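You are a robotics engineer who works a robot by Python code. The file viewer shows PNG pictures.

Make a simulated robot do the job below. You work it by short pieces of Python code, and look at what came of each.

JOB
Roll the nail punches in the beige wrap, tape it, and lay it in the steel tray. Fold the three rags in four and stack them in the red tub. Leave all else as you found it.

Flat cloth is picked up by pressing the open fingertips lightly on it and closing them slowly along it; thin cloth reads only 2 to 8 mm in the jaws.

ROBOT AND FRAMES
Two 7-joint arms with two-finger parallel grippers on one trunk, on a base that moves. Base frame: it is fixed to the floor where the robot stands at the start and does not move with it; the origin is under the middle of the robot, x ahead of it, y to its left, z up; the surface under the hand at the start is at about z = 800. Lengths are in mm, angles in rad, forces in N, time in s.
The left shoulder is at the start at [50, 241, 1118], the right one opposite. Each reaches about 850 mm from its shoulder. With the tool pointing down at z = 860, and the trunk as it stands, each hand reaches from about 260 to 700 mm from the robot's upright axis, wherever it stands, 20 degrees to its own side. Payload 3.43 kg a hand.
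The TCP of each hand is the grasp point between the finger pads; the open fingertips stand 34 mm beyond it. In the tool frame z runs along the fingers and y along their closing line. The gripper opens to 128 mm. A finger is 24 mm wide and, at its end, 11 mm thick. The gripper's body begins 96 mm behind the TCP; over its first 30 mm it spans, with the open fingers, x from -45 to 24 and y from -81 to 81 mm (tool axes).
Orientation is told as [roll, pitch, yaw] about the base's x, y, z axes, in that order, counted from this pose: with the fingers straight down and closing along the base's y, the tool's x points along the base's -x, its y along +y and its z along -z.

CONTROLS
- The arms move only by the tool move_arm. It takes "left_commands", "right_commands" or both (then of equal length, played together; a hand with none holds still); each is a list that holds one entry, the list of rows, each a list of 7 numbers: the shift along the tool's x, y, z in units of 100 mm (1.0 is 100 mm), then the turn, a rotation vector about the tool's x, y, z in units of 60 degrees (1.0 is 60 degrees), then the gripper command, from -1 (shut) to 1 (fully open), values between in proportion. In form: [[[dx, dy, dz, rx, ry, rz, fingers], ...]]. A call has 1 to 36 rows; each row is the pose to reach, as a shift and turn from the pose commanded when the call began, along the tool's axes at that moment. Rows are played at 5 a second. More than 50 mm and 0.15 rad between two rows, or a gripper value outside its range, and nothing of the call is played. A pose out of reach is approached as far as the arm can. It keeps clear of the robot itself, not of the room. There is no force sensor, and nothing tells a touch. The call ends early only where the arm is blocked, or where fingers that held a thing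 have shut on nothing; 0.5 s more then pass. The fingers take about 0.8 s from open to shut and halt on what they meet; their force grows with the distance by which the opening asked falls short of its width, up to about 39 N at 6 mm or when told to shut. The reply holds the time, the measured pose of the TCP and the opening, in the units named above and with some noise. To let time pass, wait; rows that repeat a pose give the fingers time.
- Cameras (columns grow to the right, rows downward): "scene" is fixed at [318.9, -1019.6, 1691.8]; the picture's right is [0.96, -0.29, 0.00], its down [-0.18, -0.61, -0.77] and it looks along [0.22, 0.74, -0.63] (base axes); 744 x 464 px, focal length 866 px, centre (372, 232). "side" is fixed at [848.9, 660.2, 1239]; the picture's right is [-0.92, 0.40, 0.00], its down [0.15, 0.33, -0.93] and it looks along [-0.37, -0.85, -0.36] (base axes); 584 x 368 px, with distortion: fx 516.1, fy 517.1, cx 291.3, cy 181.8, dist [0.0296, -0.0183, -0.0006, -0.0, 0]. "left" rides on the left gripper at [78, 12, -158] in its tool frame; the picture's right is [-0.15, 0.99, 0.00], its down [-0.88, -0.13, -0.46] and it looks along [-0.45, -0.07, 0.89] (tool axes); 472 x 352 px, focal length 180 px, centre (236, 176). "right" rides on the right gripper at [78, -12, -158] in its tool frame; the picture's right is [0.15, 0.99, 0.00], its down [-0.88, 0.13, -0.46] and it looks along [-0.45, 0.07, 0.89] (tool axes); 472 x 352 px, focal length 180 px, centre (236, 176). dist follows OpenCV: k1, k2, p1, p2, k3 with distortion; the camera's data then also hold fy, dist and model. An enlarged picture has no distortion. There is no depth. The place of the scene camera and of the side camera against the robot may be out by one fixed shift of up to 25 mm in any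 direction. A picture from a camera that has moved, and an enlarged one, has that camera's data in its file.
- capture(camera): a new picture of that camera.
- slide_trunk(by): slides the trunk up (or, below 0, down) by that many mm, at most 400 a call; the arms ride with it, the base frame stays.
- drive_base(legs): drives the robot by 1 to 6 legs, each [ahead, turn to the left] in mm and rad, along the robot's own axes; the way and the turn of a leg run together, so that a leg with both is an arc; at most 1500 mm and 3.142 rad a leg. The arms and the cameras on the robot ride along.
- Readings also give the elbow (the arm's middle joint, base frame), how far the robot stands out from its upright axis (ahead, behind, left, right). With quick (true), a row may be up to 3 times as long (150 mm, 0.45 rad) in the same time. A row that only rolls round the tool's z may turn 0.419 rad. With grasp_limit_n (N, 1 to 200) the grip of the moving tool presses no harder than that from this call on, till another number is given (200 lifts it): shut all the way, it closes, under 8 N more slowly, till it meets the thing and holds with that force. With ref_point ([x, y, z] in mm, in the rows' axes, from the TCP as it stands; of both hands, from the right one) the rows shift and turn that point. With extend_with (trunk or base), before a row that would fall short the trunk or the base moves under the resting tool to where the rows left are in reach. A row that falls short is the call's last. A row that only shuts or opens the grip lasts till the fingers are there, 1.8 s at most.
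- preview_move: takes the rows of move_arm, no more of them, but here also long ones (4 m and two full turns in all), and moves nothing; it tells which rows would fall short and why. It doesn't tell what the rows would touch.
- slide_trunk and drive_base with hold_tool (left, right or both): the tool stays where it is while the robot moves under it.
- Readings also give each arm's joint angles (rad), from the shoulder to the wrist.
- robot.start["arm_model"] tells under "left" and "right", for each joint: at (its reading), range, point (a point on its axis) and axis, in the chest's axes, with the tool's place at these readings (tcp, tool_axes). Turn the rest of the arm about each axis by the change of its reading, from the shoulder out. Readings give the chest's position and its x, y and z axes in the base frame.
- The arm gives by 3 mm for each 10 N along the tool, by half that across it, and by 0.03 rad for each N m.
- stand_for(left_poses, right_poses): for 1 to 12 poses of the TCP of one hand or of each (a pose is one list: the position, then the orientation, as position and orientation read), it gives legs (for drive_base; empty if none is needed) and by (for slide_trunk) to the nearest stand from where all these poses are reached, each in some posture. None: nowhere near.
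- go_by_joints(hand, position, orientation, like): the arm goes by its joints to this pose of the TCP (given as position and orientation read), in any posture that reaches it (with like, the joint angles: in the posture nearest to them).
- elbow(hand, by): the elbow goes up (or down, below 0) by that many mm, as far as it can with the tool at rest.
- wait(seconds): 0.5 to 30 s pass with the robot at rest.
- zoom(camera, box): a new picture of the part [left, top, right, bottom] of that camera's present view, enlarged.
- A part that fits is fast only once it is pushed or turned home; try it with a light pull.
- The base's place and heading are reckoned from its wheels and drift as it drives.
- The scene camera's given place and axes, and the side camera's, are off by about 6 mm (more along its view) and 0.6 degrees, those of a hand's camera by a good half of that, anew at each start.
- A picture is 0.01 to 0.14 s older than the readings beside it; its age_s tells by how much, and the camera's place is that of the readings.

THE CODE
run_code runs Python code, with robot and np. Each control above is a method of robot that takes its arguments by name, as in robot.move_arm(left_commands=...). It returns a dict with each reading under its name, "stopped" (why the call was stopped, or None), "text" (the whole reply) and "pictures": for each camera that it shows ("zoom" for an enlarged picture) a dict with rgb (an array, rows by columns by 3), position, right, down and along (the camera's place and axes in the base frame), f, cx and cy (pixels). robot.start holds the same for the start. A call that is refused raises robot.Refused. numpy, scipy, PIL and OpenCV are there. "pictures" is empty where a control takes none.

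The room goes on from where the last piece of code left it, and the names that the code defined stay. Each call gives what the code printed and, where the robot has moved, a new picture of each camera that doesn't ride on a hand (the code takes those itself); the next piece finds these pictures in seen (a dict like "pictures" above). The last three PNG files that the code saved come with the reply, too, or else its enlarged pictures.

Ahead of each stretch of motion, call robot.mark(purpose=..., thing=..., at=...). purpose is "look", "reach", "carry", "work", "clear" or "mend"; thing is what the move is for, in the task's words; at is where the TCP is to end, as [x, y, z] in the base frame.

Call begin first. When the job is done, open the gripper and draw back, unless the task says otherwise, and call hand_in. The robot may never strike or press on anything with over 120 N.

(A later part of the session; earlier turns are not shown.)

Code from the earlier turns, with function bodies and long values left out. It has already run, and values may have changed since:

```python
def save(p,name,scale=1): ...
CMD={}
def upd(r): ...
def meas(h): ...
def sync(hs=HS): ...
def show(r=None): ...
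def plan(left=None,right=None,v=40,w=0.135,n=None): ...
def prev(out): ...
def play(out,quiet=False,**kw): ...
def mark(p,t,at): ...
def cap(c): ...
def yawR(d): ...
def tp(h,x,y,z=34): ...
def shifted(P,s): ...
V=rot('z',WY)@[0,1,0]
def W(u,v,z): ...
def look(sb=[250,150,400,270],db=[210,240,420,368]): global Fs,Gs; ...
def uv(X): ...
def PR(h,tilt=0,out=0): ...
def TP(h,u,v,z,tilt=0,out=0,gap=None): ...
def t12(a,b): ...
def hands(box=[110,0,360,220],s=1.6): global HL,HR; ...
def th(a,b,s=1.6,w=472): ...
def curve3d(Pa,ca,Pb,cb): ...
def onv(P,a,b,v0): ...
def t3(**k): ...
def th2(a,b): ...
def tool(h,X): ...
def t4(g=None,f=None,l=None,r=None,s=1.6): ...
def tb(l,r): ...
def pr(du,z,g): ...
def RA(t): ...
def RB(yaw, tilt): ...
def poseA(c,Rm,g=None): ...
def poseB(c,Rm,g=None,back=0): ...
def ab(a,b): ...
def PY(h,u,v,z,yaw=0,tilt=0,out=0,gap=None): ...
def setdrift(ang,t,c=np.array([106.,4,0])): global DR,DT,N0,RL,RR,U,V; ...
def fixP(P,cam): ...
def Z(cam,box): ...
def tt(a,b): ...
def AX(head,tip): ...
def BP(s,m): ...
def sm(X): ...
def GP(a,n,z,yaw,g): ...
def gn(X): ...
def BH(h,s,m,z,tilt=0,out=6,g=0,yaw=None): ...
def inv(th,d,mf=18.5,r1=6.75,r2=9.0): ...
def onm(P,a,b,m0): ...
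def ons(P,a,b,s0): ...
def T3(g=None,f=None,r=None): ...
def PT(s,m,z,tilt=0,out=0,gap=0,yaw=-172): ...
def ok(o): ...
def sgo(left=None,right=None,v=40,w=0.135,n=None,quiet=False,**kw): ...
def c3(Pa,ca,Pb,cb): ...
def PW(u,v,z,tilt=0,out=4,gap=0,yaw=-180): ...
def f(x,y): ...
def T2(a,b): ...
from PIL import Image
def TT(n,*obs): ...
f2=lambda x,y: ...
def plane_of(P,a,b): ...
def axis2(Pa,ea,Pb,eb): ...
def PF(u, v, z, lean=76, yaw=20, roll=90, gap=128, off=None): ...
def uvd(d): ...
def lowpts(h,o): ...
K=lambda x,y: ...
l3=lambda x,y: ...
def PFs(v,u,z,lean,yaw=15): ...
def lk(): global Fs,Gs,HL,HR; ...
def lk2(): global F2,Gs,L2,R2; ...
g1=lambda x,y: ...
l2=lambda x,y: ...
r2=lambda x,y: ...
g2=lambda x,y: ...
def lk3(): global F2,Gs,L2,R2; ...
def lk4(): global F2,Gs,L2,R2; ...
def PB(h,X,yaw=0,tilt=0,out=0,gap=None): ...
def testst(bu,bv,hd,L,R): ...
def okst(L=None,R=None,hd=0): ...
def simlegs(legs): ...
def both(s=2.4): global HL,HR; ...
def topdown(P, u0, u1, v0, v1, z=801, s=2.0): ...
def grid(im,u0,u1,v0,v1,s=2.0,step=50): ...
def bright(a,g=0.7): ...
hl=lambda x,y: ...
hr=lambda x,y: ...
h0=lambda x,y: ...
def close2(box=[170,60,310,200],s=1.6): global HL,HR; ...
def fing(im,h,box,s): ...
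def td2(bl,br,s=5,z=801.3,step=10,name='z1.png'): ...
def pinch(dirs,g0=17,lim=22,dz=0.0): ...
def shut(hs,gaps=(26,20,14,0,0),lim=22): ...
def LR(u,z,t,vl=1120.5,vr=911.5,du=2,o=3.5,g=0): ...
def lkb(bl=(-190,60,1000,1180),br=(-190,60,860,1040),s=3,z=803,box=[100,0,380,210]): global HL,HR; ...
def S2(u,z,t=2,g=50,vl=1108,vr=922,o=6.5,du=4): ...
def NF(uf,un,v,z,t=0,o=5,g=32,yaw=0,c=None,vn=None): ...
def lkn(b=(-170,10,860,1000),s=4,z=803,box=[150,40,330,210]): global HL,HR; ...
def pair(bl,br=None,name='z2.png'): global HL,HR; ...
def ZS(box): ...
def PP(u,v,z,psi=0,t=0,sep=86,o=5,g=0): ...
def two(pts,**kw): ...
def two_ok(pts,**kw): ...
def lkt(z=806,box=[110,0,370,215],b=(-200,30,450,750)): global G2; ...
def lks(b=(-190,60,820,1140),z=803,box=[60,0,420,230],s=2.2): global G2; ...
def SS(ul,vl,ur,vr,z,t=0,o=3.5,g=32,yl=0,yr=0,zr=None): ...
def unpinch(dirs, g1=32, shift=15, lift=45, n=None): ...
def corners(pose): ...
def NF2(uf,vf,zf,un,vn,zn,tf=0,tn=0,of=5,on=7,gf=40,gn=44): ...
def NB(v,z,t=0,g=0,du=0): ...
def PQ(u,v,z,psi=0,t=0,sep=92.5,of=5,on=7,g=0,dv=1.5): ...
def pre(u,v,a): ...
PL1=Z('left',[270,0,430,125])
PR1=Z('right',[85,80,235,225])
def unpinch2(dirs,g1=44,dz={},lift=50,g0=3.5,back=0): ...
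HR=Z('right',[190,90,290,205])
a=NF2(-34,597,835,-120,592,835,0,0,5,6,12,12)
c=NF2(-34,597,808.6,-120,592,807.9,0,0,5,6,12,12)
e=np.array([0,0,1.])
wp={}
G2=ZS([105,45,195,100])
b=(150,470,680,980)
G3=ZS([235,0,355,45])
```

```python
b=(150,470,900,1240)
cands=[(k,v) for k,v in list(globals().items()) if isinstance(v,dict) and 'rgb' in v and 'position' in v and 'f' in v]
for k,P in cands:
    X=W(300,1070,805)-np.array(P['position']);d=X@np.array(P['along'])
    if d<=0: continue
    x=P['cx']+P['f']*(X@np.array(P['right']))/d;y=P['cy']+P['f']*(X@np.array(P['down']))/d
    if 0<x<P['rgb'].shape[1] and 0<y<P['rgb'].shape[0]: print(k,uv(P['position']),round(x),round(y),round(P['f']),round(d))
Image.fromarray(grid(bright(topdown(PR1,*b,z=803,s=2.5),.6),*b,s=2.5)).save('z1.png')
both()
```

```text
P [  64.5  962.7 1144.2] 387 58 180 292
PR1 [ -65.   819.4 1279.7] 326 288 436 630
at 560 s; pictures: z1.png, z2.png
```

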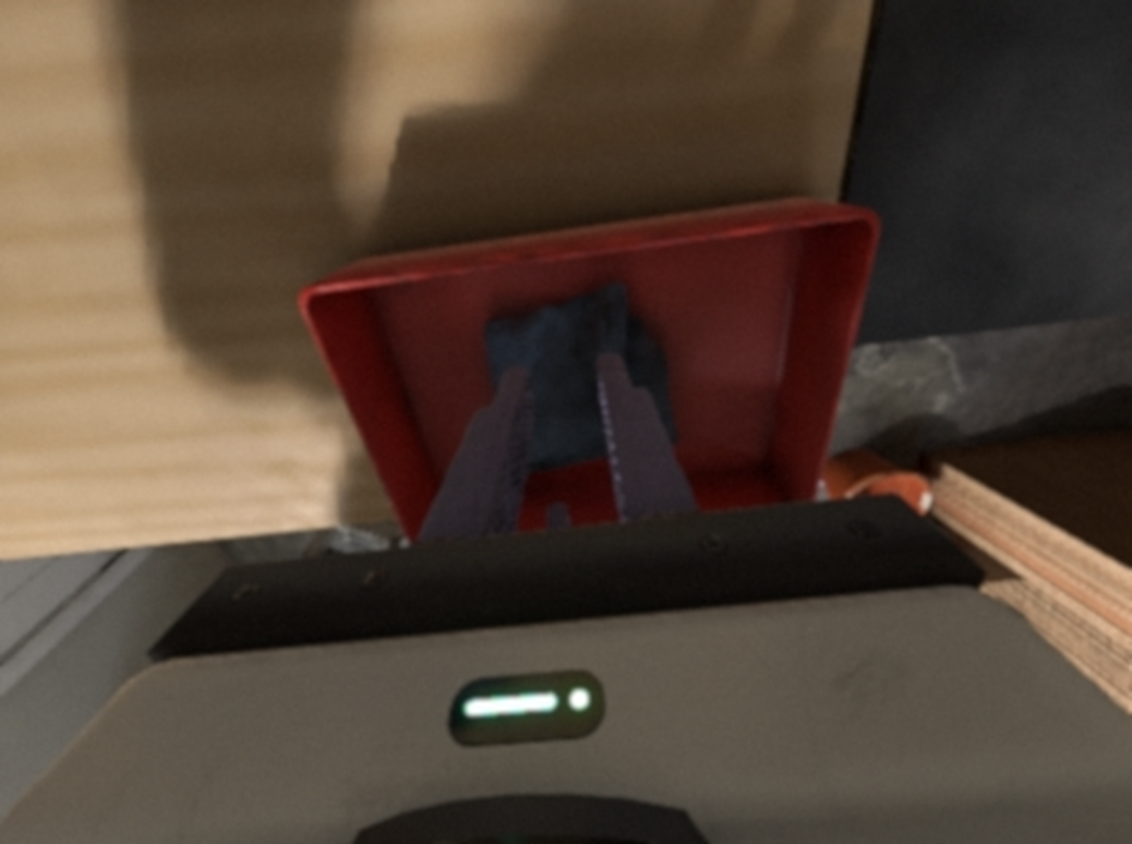

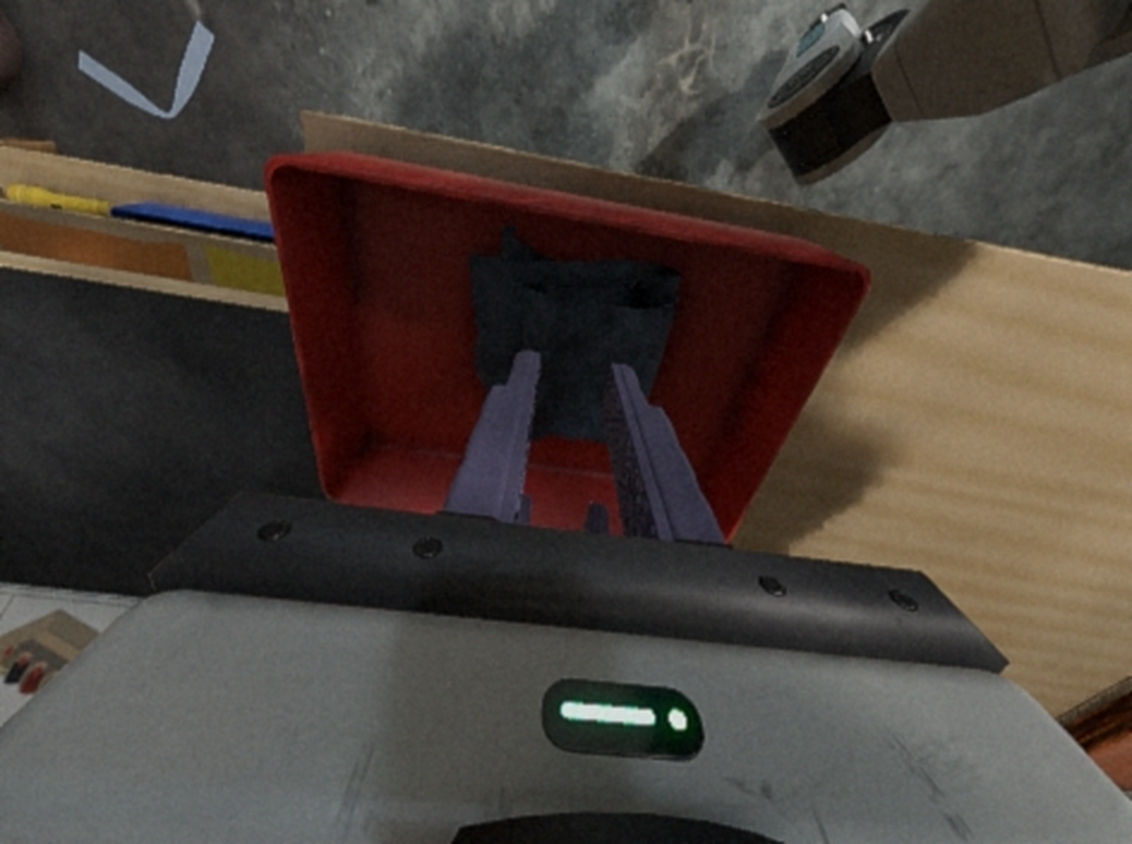

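```python
b=(150,470,900,1240)
Image.fromarray(np.hstack([grid(bright(topdown(Q,*b,z=803,s=2.3),.6),*b,s=2.3) for Q in (P,PR1)])).save('z1.png')
```

```text
at 560 s; pictures: z1.png
```

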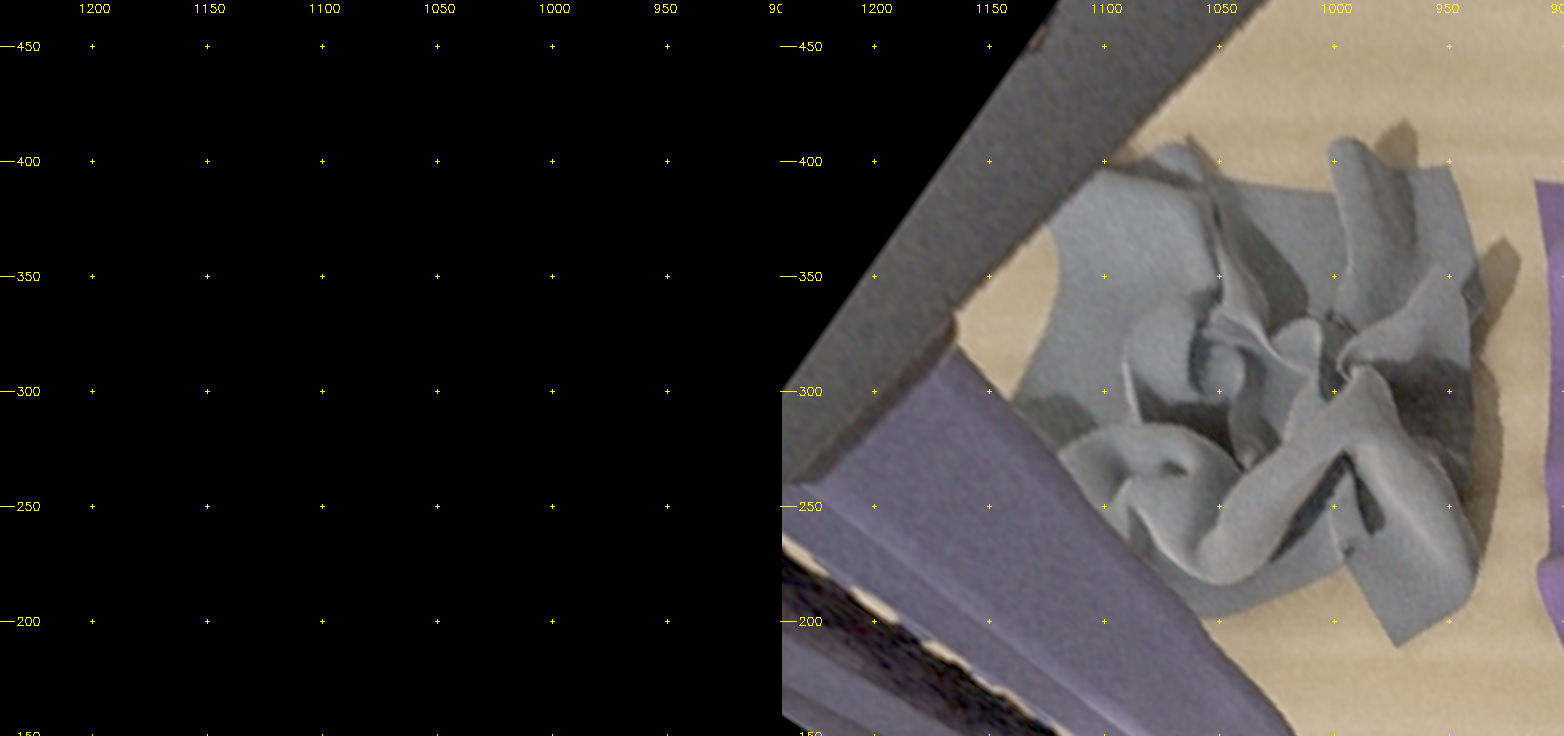

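```python
Lp=[PY('left',40,800,935,60,0,-2,32),PY('left',140,990,925,22,0,0,32),PY('left',205,1100,890,0,0,3,32)]
Rp=[PY('right',-122,598,915,65,0,-4,32),PY('right',-118,600,925,10,0,0,32),PY('right',-112,604,925,-45,0,3,32)]
o=plan(Lp,Rp,v=42);print(len(o['left']),ok(o))
if ok(o)[0]:
    mark('reach','grey rag',Lp[-1][0])
    play(o)
    HL=cap('left');save(HL,'z2.png',2.4)
    HL=Z('left',[90,0,370,215]);b=(150,450,900,1220)
    Image.fromarray(fing(grid(bright(topdown(HL,*b,z=802,s=3),.65),*b,s=3),'left',b,3)).save('z1.png')
```

```text
21 (True, 'every row is in reach')
left [ 542.8 1175.7  924.7] [ 0.   3.  95.6] gap 32.0 err [0.7 1.  0.7] [ 0.   0.  -0.1] q [ 2.18  1.48 -2.11  1.39 -1.48  1.62 -1.02]
right [275.1 645.9 958.8] [  -0.2    3.1 -129.5] gap 31.7 err [-0.2 -0.5 -0.2] [ 0.2  0.1 -0.2] q [ 1.94  0.24 -1.8   1.57 -1.2   1.39 -0.17]
t 564.7 base [-104.5, 879.3, -0.55] chest [-102.8, 880.7, 1119.7]
at 565 s; pictures: scene, side, z2.png, z1.png
```

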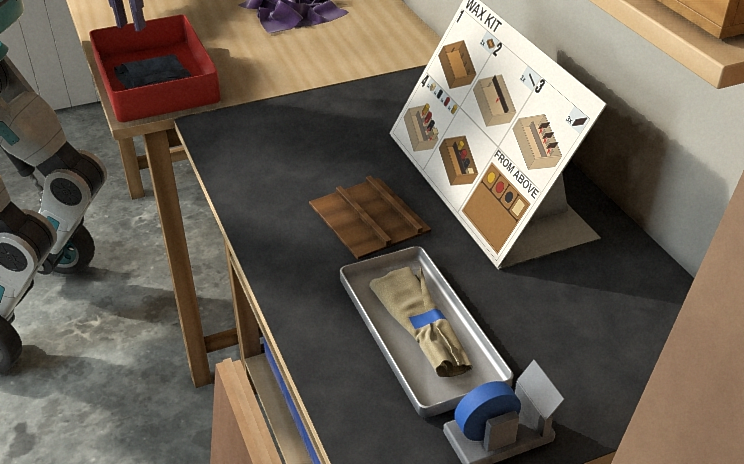

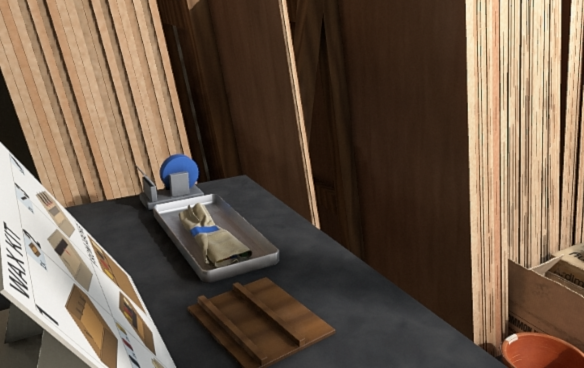

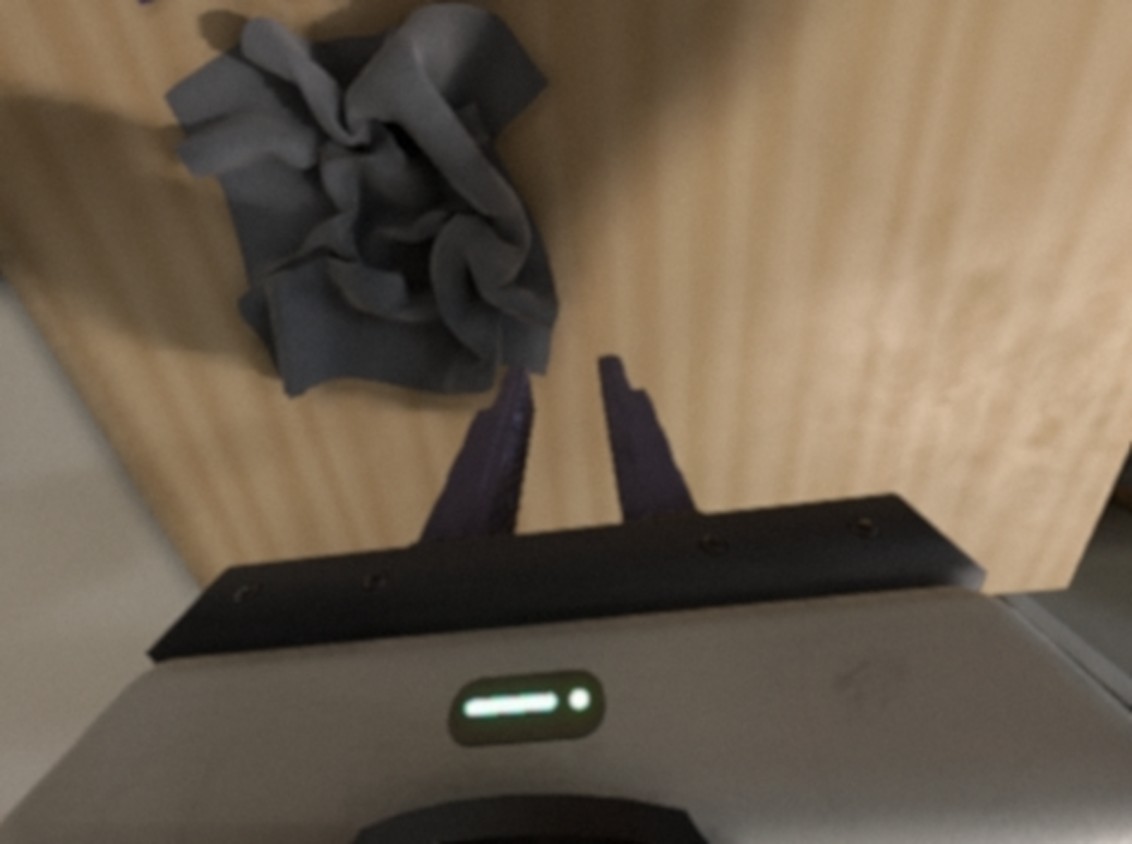

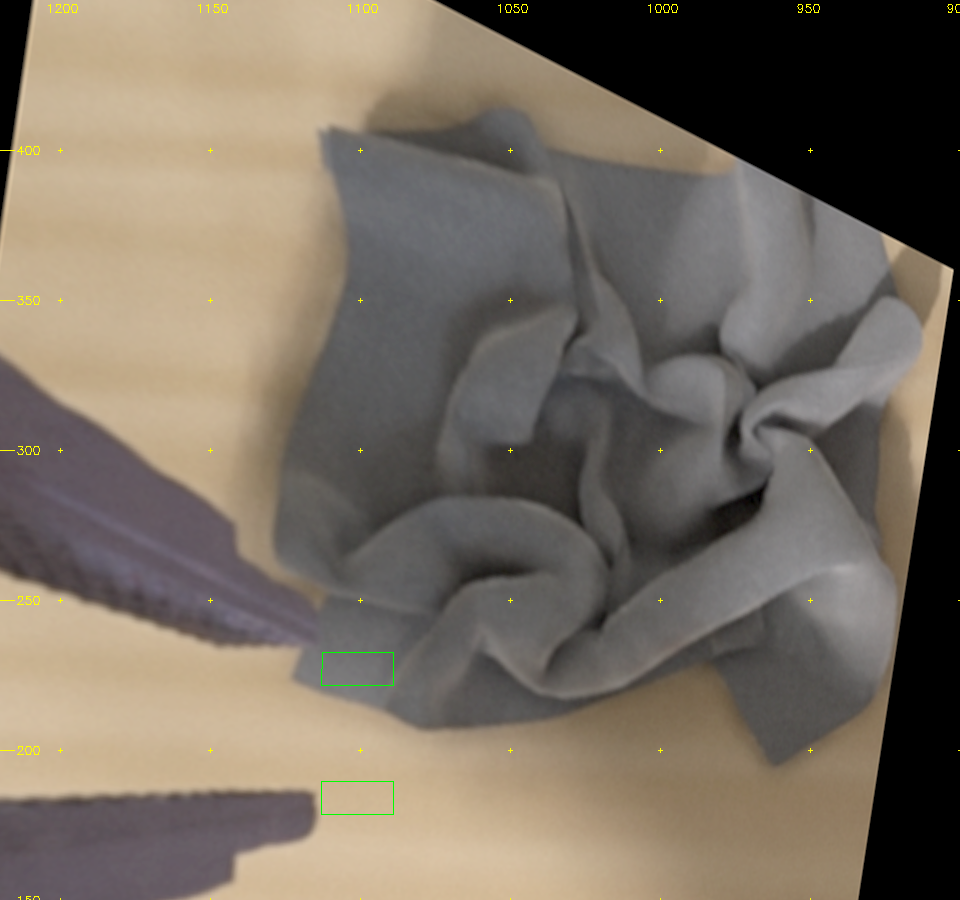

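```python
q=PY('left',209.8,1110.3,802.9,-20,4,2,32);print(corners(q))
pts=[PY('left',209.8,1110.3,830,-20,4,2,32),PY('left',209.8,1110.3,810,-20,4,2,32),q]
mark('reach','grey rag',q[0])
sgo(left=pts,v=[30,14,7])
HL=Z('left',[170,60,310,200]);b=(170,290,1040,1160)
Image.fromarray(fing(grid(bright(topdown(HL,*b,z=802,s=6),.55),*b,s=6,step=10),'left',b,6)).save('z1.png')
```

```text
[[ 228.9 1116.1  801.4]
 [ 220.7 1093.6  802.2]
 [ 239.2 1112.4  800.6]
 [ 231.  1089.8  801.4]
 [ 198.9 1127.   803.6]
 [ 190.7 1104.5  804.4]
 [ 188.6 1130.8  804.4]
 [ 180.4 1108.2  805.2]]
left [ 549.3 1184.6  837.9] [ 4.   2.1 75.7] gap 32.0 err [0.7 0.3 1.1] [-0.1  0.  -0.2] q [ 1.93  1.38 -2.18  1.24 -1.37  1.42 -1.46]
right [275.1 646.  959. ] [  -0.2    3.1 -129.3] gap 31.7 err [-0.2 -0.4  0. ] [ 0.2  0.1 -0. ] q [ 1.94  0.24 -1.8   1.57 -1.2   1.39 -0.17]
t 566.3 base [-104.5, 879.3, -0.55] chest [-102.9, 880.8, 1119.8]
at 566 s; pictures: scene, side, z1.png
```

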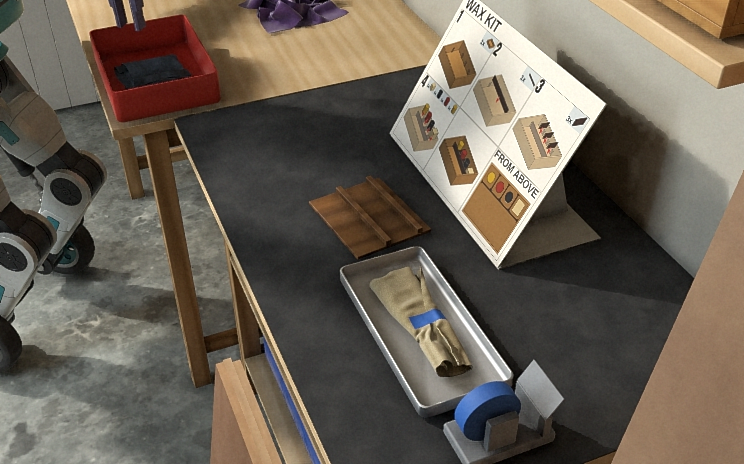

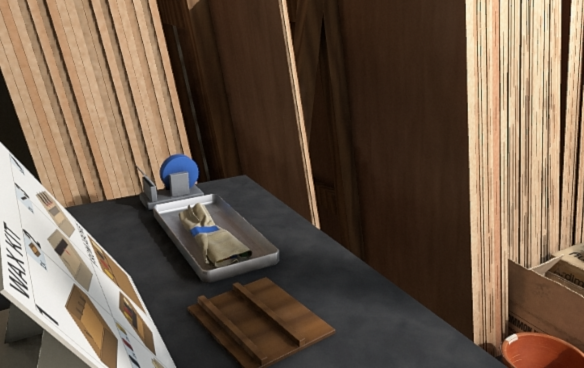

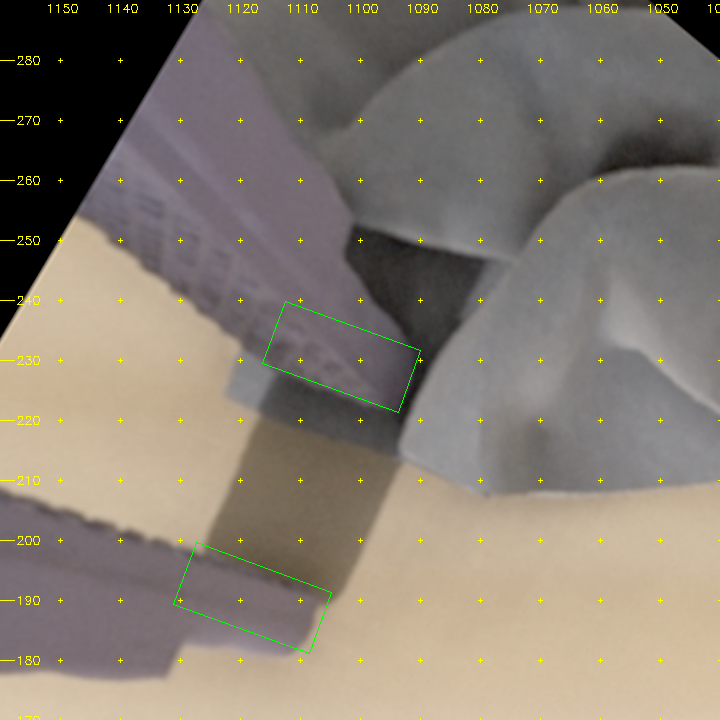

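```python
pts=[PY('left',209,1110.6,801.9,-20,4,2,32),PY('left',150,1138,801.9,-16,4,2,32),PY('left',90,1160,801.9,-10,4,2,32)]
mark('work','grey rag',pts[-1][0])
sgo(left=pts,v=[6,16,20])
HL=cap('left');save(HL,'z2.png',2.4)
b=(40,420,920,1240)
Image.fromarray(fing(grid(bright(topdown(HL,*b,z=802,s=2.4),.6),*b,s=2.4),'left',b,2.4)).save('z1.png')
```

```text
left [ 424.5 1222.4  837.4] [ 3.7  1.7 85.8] gap 32.0 err [0.2 0.2 1.6] [ 0.3 -0.3 -0. ] q [ 2.02  1.88 -2.04  1.79 -1.66  1.61 -1.16]
right [275.  645.9 959. ] [  -0.2    3.1 -129.4] gap 31.7 err [-0.3 -0.5  0. ] [ 0.2  0.1 -0.1] q [ 1.94  0.24 -1.8   1.57 -1.2   1.39 -0.17]
t 568.7 base [-104.5, 879.3, -0.55] chest [-103.0, 880.7, 1119.6]
at 569 s; pictures: scene, side, z2.png, z1.png
```

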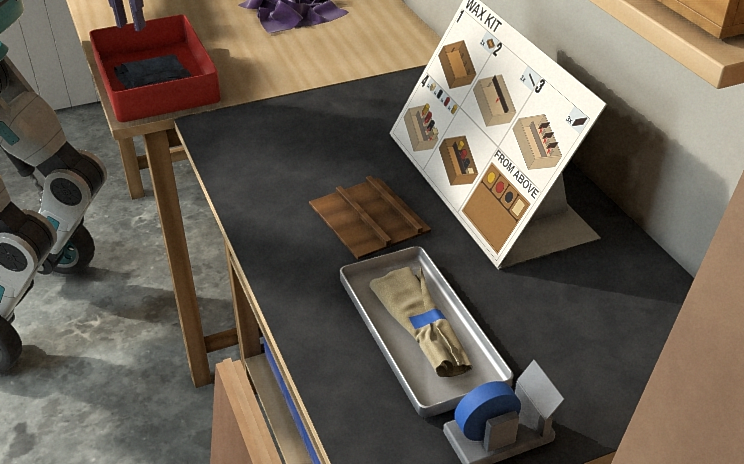

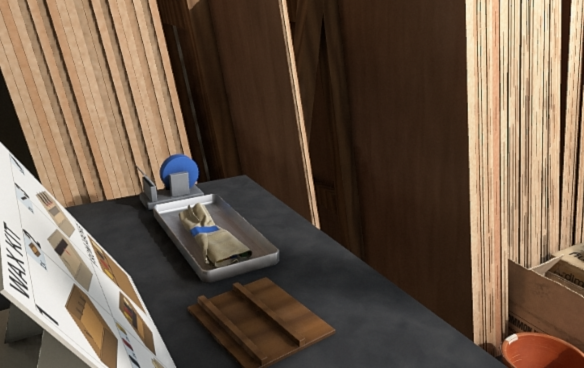

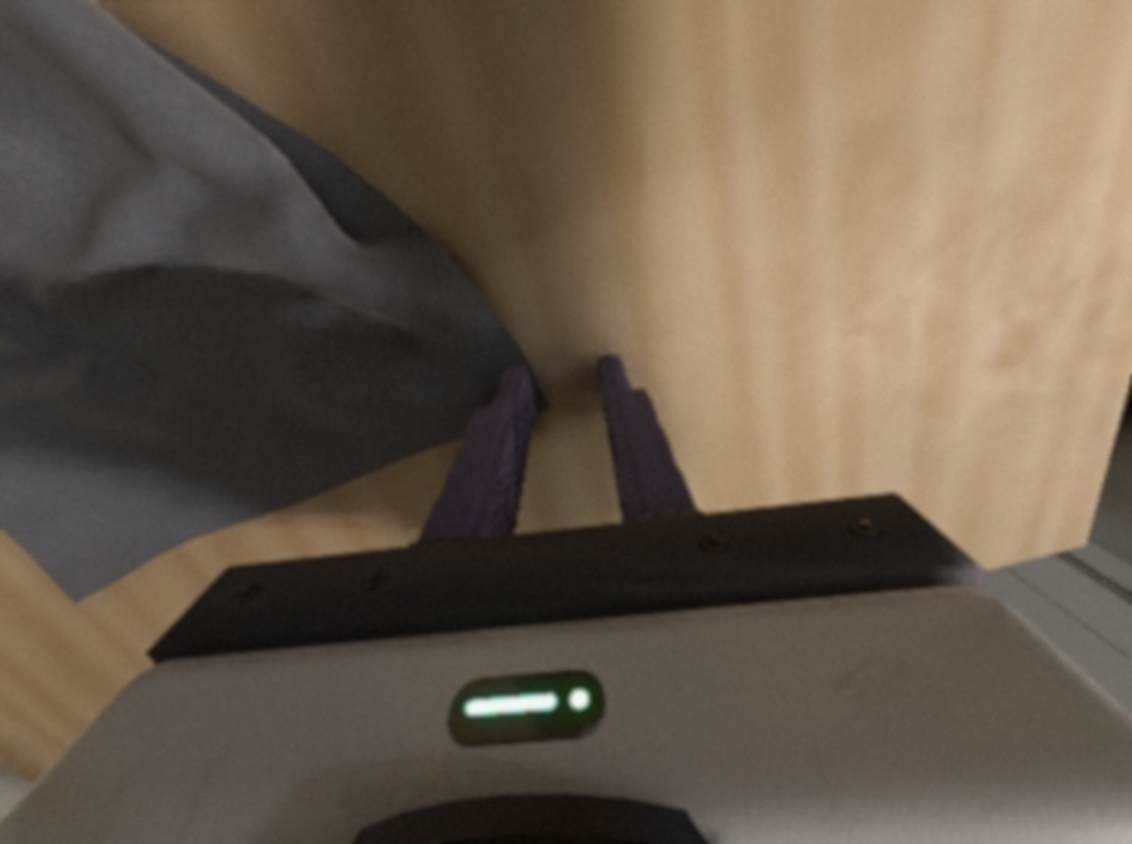

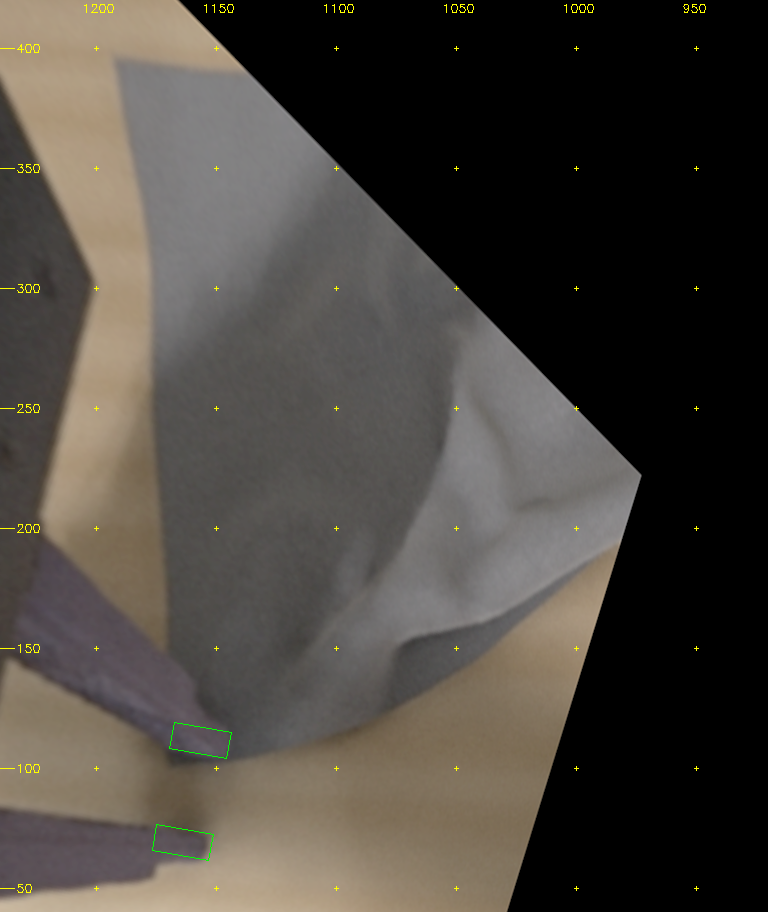

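```python
pts=[PY('left',92,1160,812,-8,3,2,32),PY('left',124,1155,815,3,0,3.3,32)]
mark('reach','grey rag',PY('left',125,1155,801,3,0,3.3,32)[0])
sgo(left=pts,v=[12,22])
HL=Z('left',[170,60,310,200]);b=(70,190,1090,1210)
Image.fromarray(fing(grid(bright(topdown(HL,*b,z=802,s=6),.55),*b,s=6,step=10),'left',b,6)).save('z1.png')
```

```text
left [ 455.6 1222.3  850. ] [-0.1  3.4 98.6] gap 32.0 err [-0.3  0.8  1.1] [-0.1 -0.1 -0.1] q [ 2.02  1.85 -2.01  1.73 -1.64  1.56 -0.97]
right [275.  646.1 959.2] [  -0.2    3.1 -129.3] gap 31.7 err [-0.3 -0.3  0.2] [ 0.2  0.1 -0. ] q [ 1.94  0.24 -1.8   1.57 -1.2   1.39 -0.17]
t 569.8 base [-104.5, 879.3, -0.55] chest [-103.0, 880.9, 1119.6]
at 570 s; pictures: scene, side, z1.png
```

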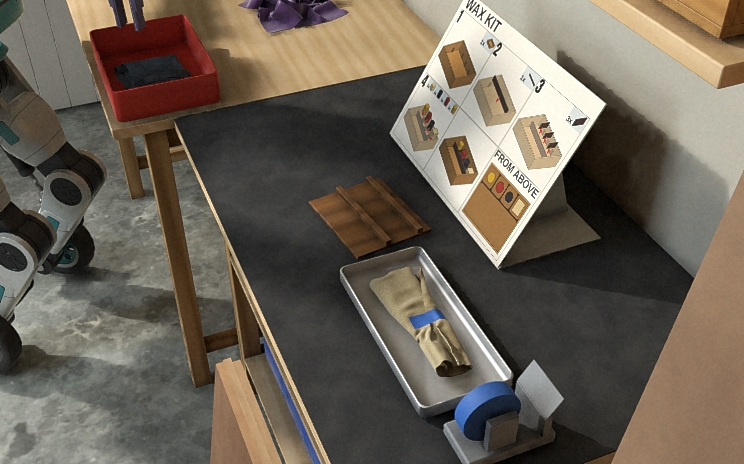

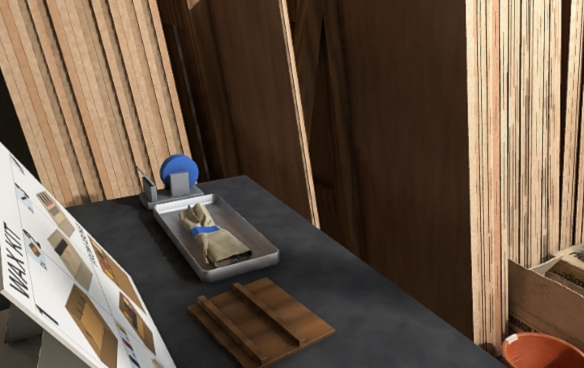

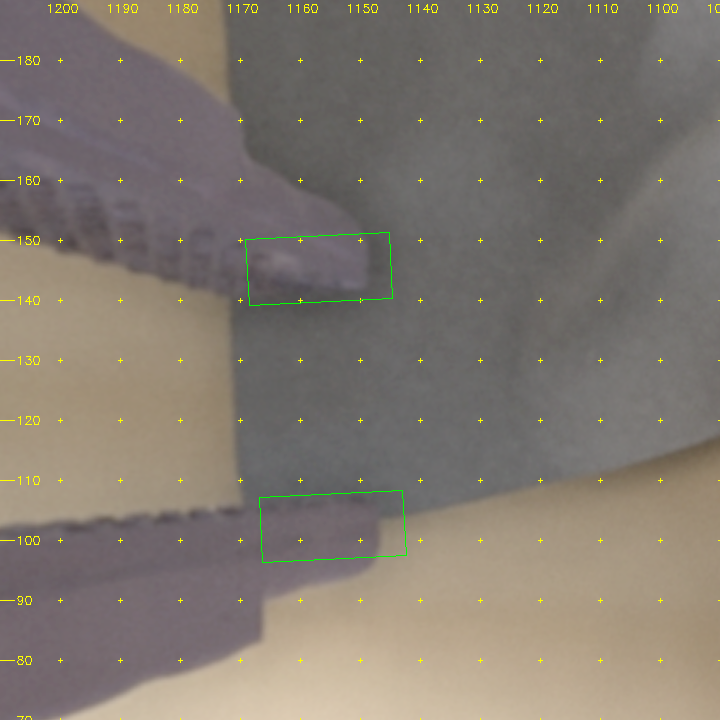

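```python
q=PY('left',126.8,1153.5,800.5,3,0,3.3,32)
sgo(left=[PY('left',126.5,1153.5,806,3,0,3.3,32),q],v=[10,6])
mark('work','grey rag',q[0])
shut(['left'],gaps=(26,20,14,0))
HL=Z('left',[190,90,290,190]);save(dict(rgb=bright(HL['rgb'],.6)),'z1.png',1.6)
```

```text
left [ 459.1 1220.6  836.1] [-0.1  3.3 98.6] gap 32.0 err [0.2 0.3 1.7] [-0.  -0.1 -0.1] q [ 2.    1.83 -2.04  1.71 -1.64  1.5  -0.97]
right [275.  646.  959.1] [  -0.2    3.1 -129.3] gap 31.7 err [-0.3 -0.4  0.1] [ 0.2  0.1 -0. ] q [ 1.94  0.24 -1.8   1.57 -1.2   1.39 -0.17]
t 570.7 base [-104.5, 879.3, -0.55] chest [-103.0, 880.8, 1119.7]
left [ 459.3 1220.4  836.1] [-0.1  3.5 98.6] gap 2.5 err [0.4 0.1 1.7] [-0.2 -0.1 -0.1] q [ 2.    1.83 -2.04  1.71 -1.64  1.5  -0.97]
right [275.  646.  959.1] [  -0.2    3.1 -129.3] gap 31.7 err [-0.3 -0.4  0.1] [ 0.2  0.1 -0. ] q [ 1.94  0.24 -1.8   1.57 -1.2   1.39 -0.17]
t 578.0 base [-104.5, 879.3, -0.55] chest [-103.0, 880.7, 1119.6]
at 578 s; pictures: scene, side, z1.png
```

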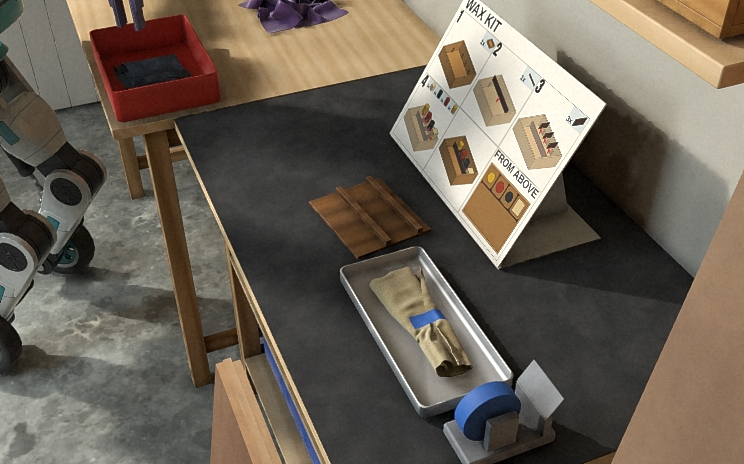

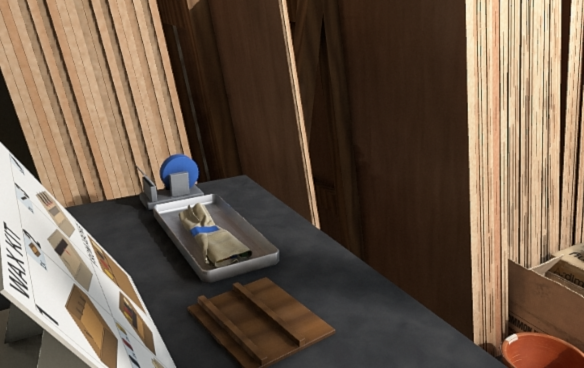

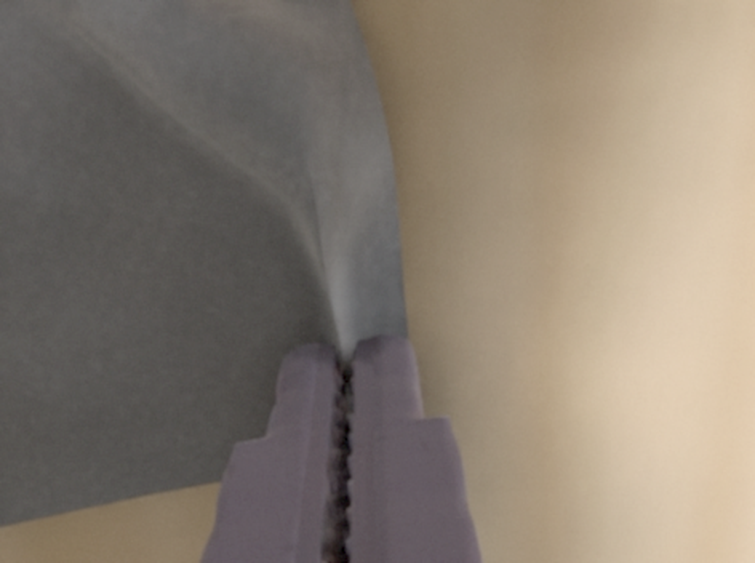

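```python
pts=[PY('left',115,1156,812,4,0,3.3,0),PY('left',0,1175,818,15,0,3.3,0)]
mark('carry','grey rag',pts[-1][0])
sgo(left=pts,v=[14,28],quiet=True)
r=robot.drive_base(legs=[[0,0.81]],hold_tool='left');upd(r);sync();show(r)
print(uv(tp('left',0,0)),uv(tp('right',0,0)))
both()
```

```text
left [ 322.4 1238.1  852. ] [-1.00e-01  3.10e+00  1.12e+02] gap 2.5 err [0. 0. 0.] [0. 0. 0.] q [ 1.81  0.71 -2.02  1.58 -1.35  1.24 -0.68]
right [ 325.8 1002.3  959. ] [ -0.2   2.8 -81.7] gap 31.7 err [0. 0. 0.] [0. 0. 0.] q [ 1.95  0.23 -1.82  1.56 -1.18  1.38 -0.18]
t 587.3 base [-103.9, 881.2, 0.28] chest [-102.8, 880.9, 1119.0]
[  -6.7 1185.   818. ] [-27.7 953.5 925. ]
at 587 s; pictures: scene, side, z1.png, z2.png
```

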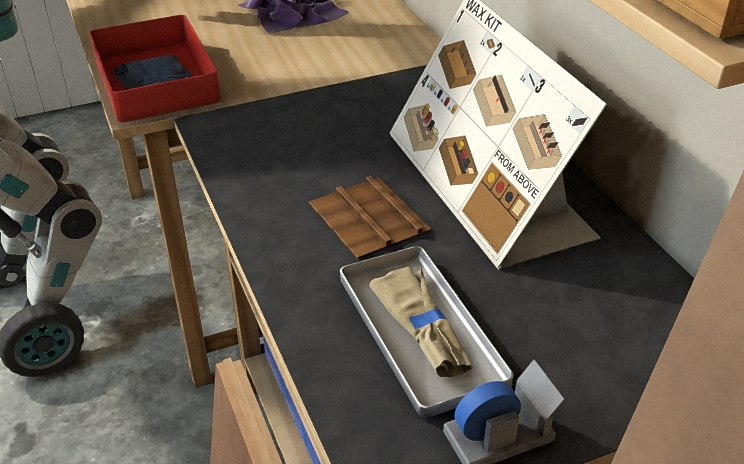

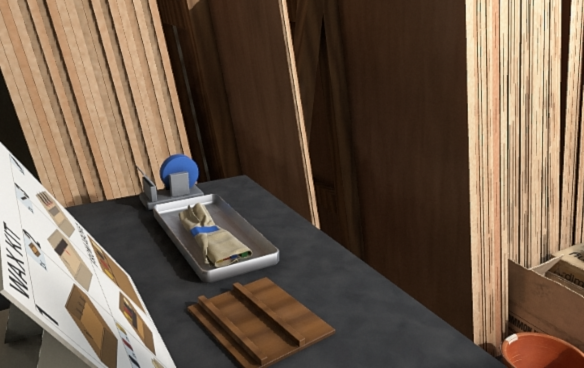

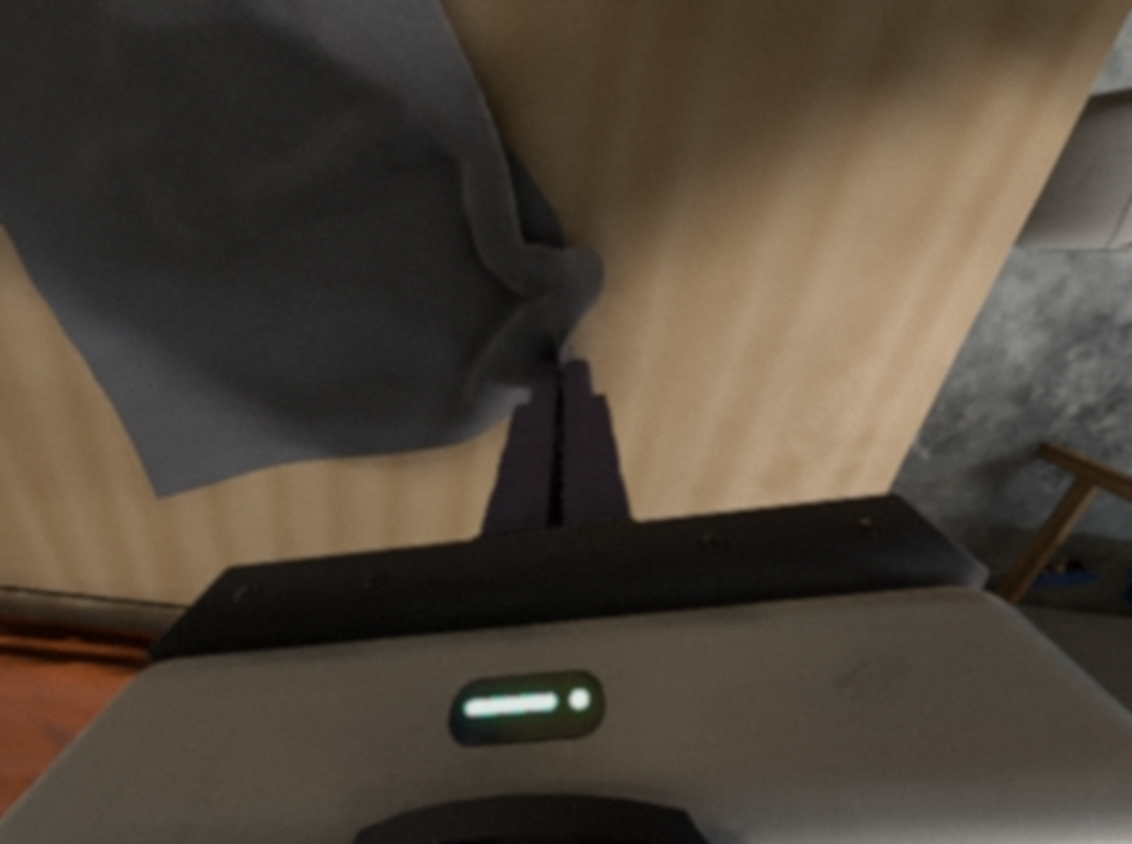

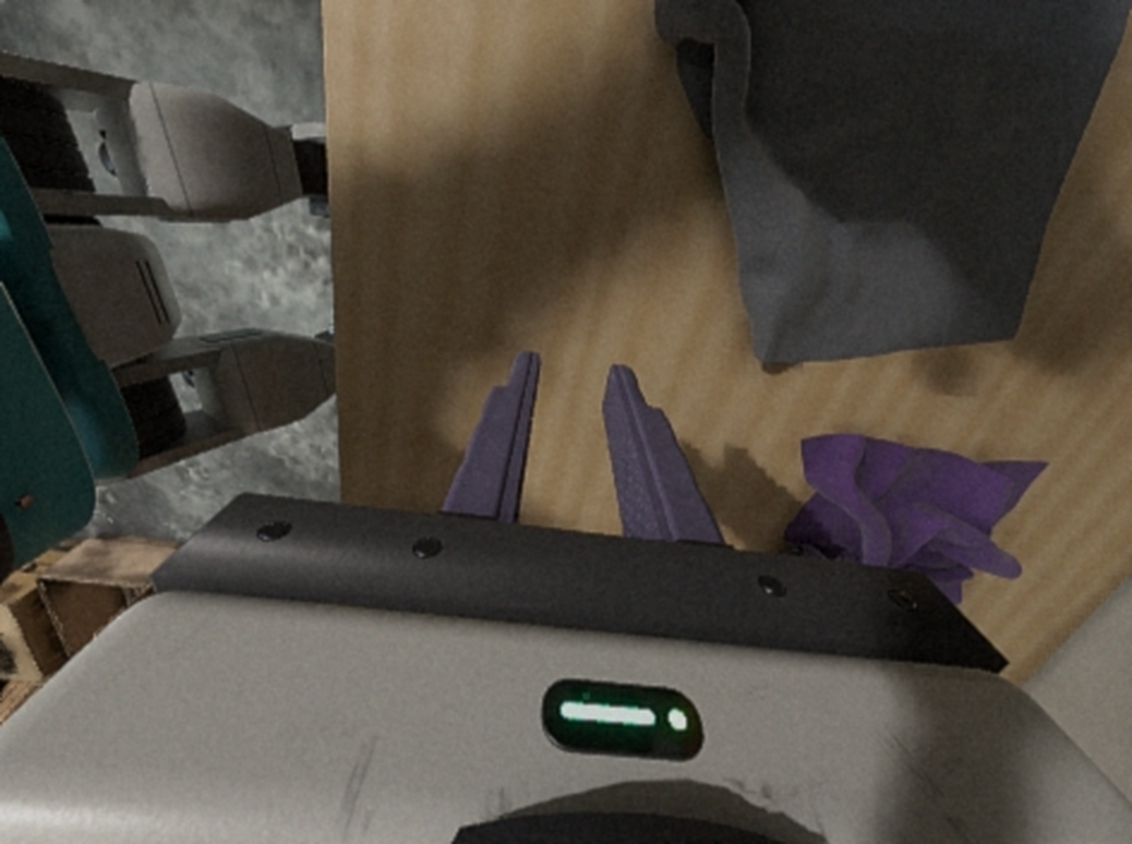

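```python
b=(-60,400,900,1320)
Image.fromarray(np.hstack([fing(grid(bright(topdown(Q,*b,z=802,s=1.8),.55),*b,s=1.8),h,b,1.8) for h,Q in (('left',HL),('right',HR))])).save('z1.png')
G3=ZS([190,0,330,40]);save(dict(rgb=bright(G3['rgb'],.6)),'z3.png',1.3)
```

```text
at 587 s; pictures: z1.png, z3.png
```

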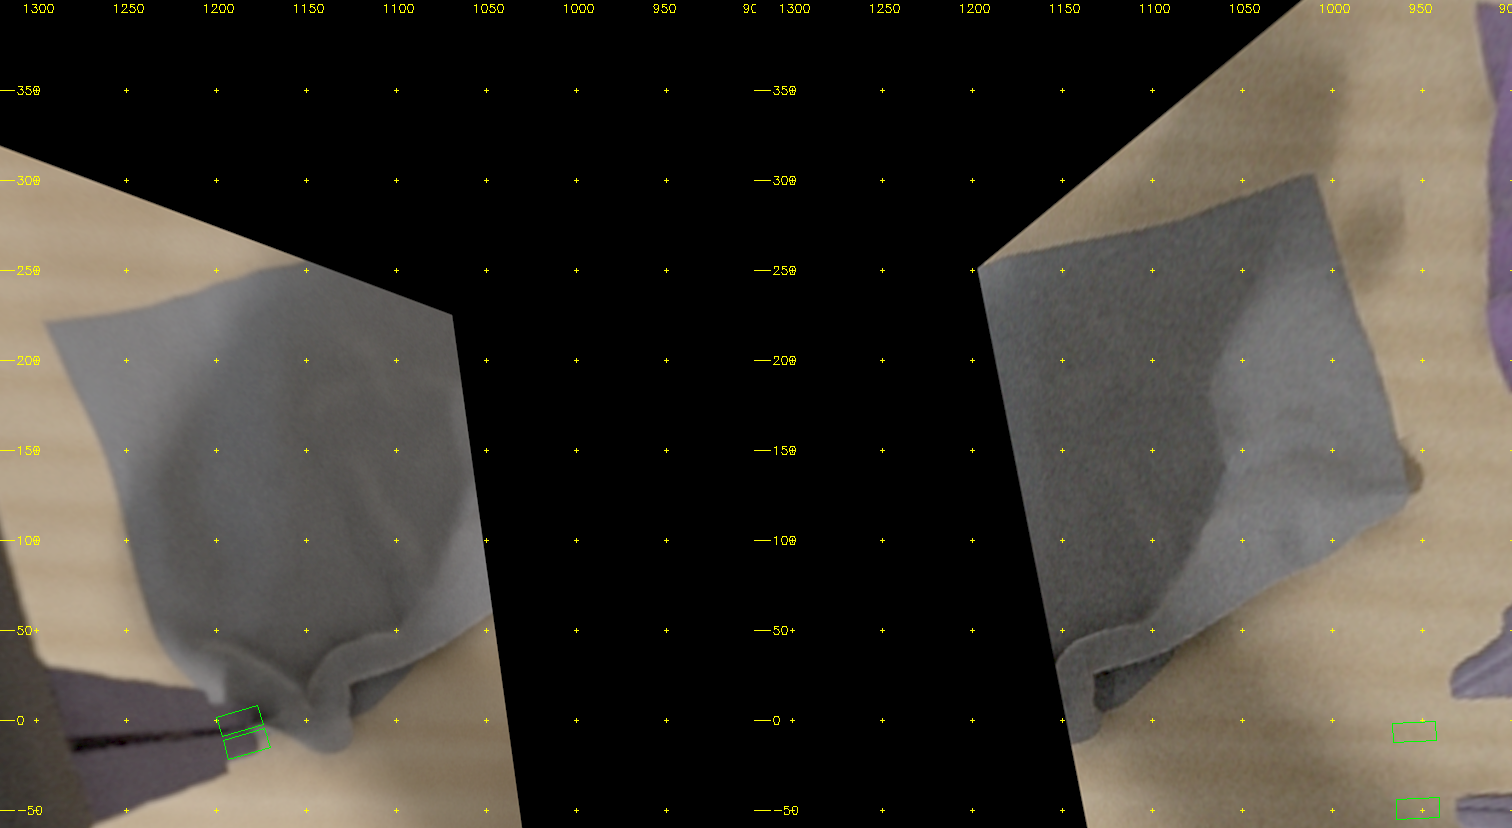

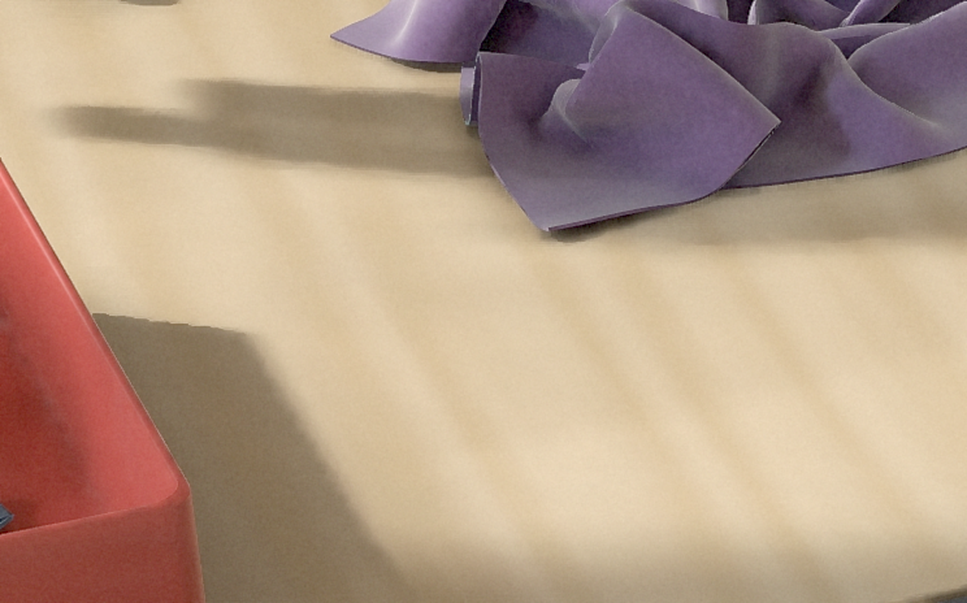

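```python
Lp=[PY('left',-50,1172,812,22,0,3.3,0),PY('left',-120,1135,808,32,0,3.3,0)]
Rp=[PY('right',-70,925,920,-10,0,3,32),PY('right',-120,890,910,-25,0,3,32)]
o=plan(Lp,Rp,v=24);print(len(o['left']),ok(o))
if ok(o)[0]:
    mark('carry','grey rag',Lp[-1][0])
    play(o)
    both()
    b=(-200,260,900,1380)
    Image.fromarray(np.hstack([fing(grid(bright(topdown(Q,*b,z=802,s=1.6),.55),*b,s=1.6),h,b,1.6) for h,Q in (('left',HL),('right',HR))])).save('z3.png')
```

```text
7 (True, 'every row is in reach')
left [ 213.9 1176.9  841.9] [1.000e-01 3.100e+00 1.276e+02] gap 2.5 err [-0.3  0.  -0. ] [ 0.1  0.2 -0.1] q [ 1.9   0.85 -2.1   2.11 -1.52  1.17 -0.01]
right [239.1 929.7 943.6] [   0.2    3.1 -109.6] gap 31.7 err [-0.2 -0.2 -0.4] [ 0.  -0.2 -0.3] q [ 2.09  0.41 -1.87  2.08 -1.22  1.24  0.6 ]
t 589.1 base [-103.9, 881.2, 0.28] chest [-102.8, 881.0, 1118.0]
at 589 s; pictures: scene, side, z1.png, z2.png, z3.png
```

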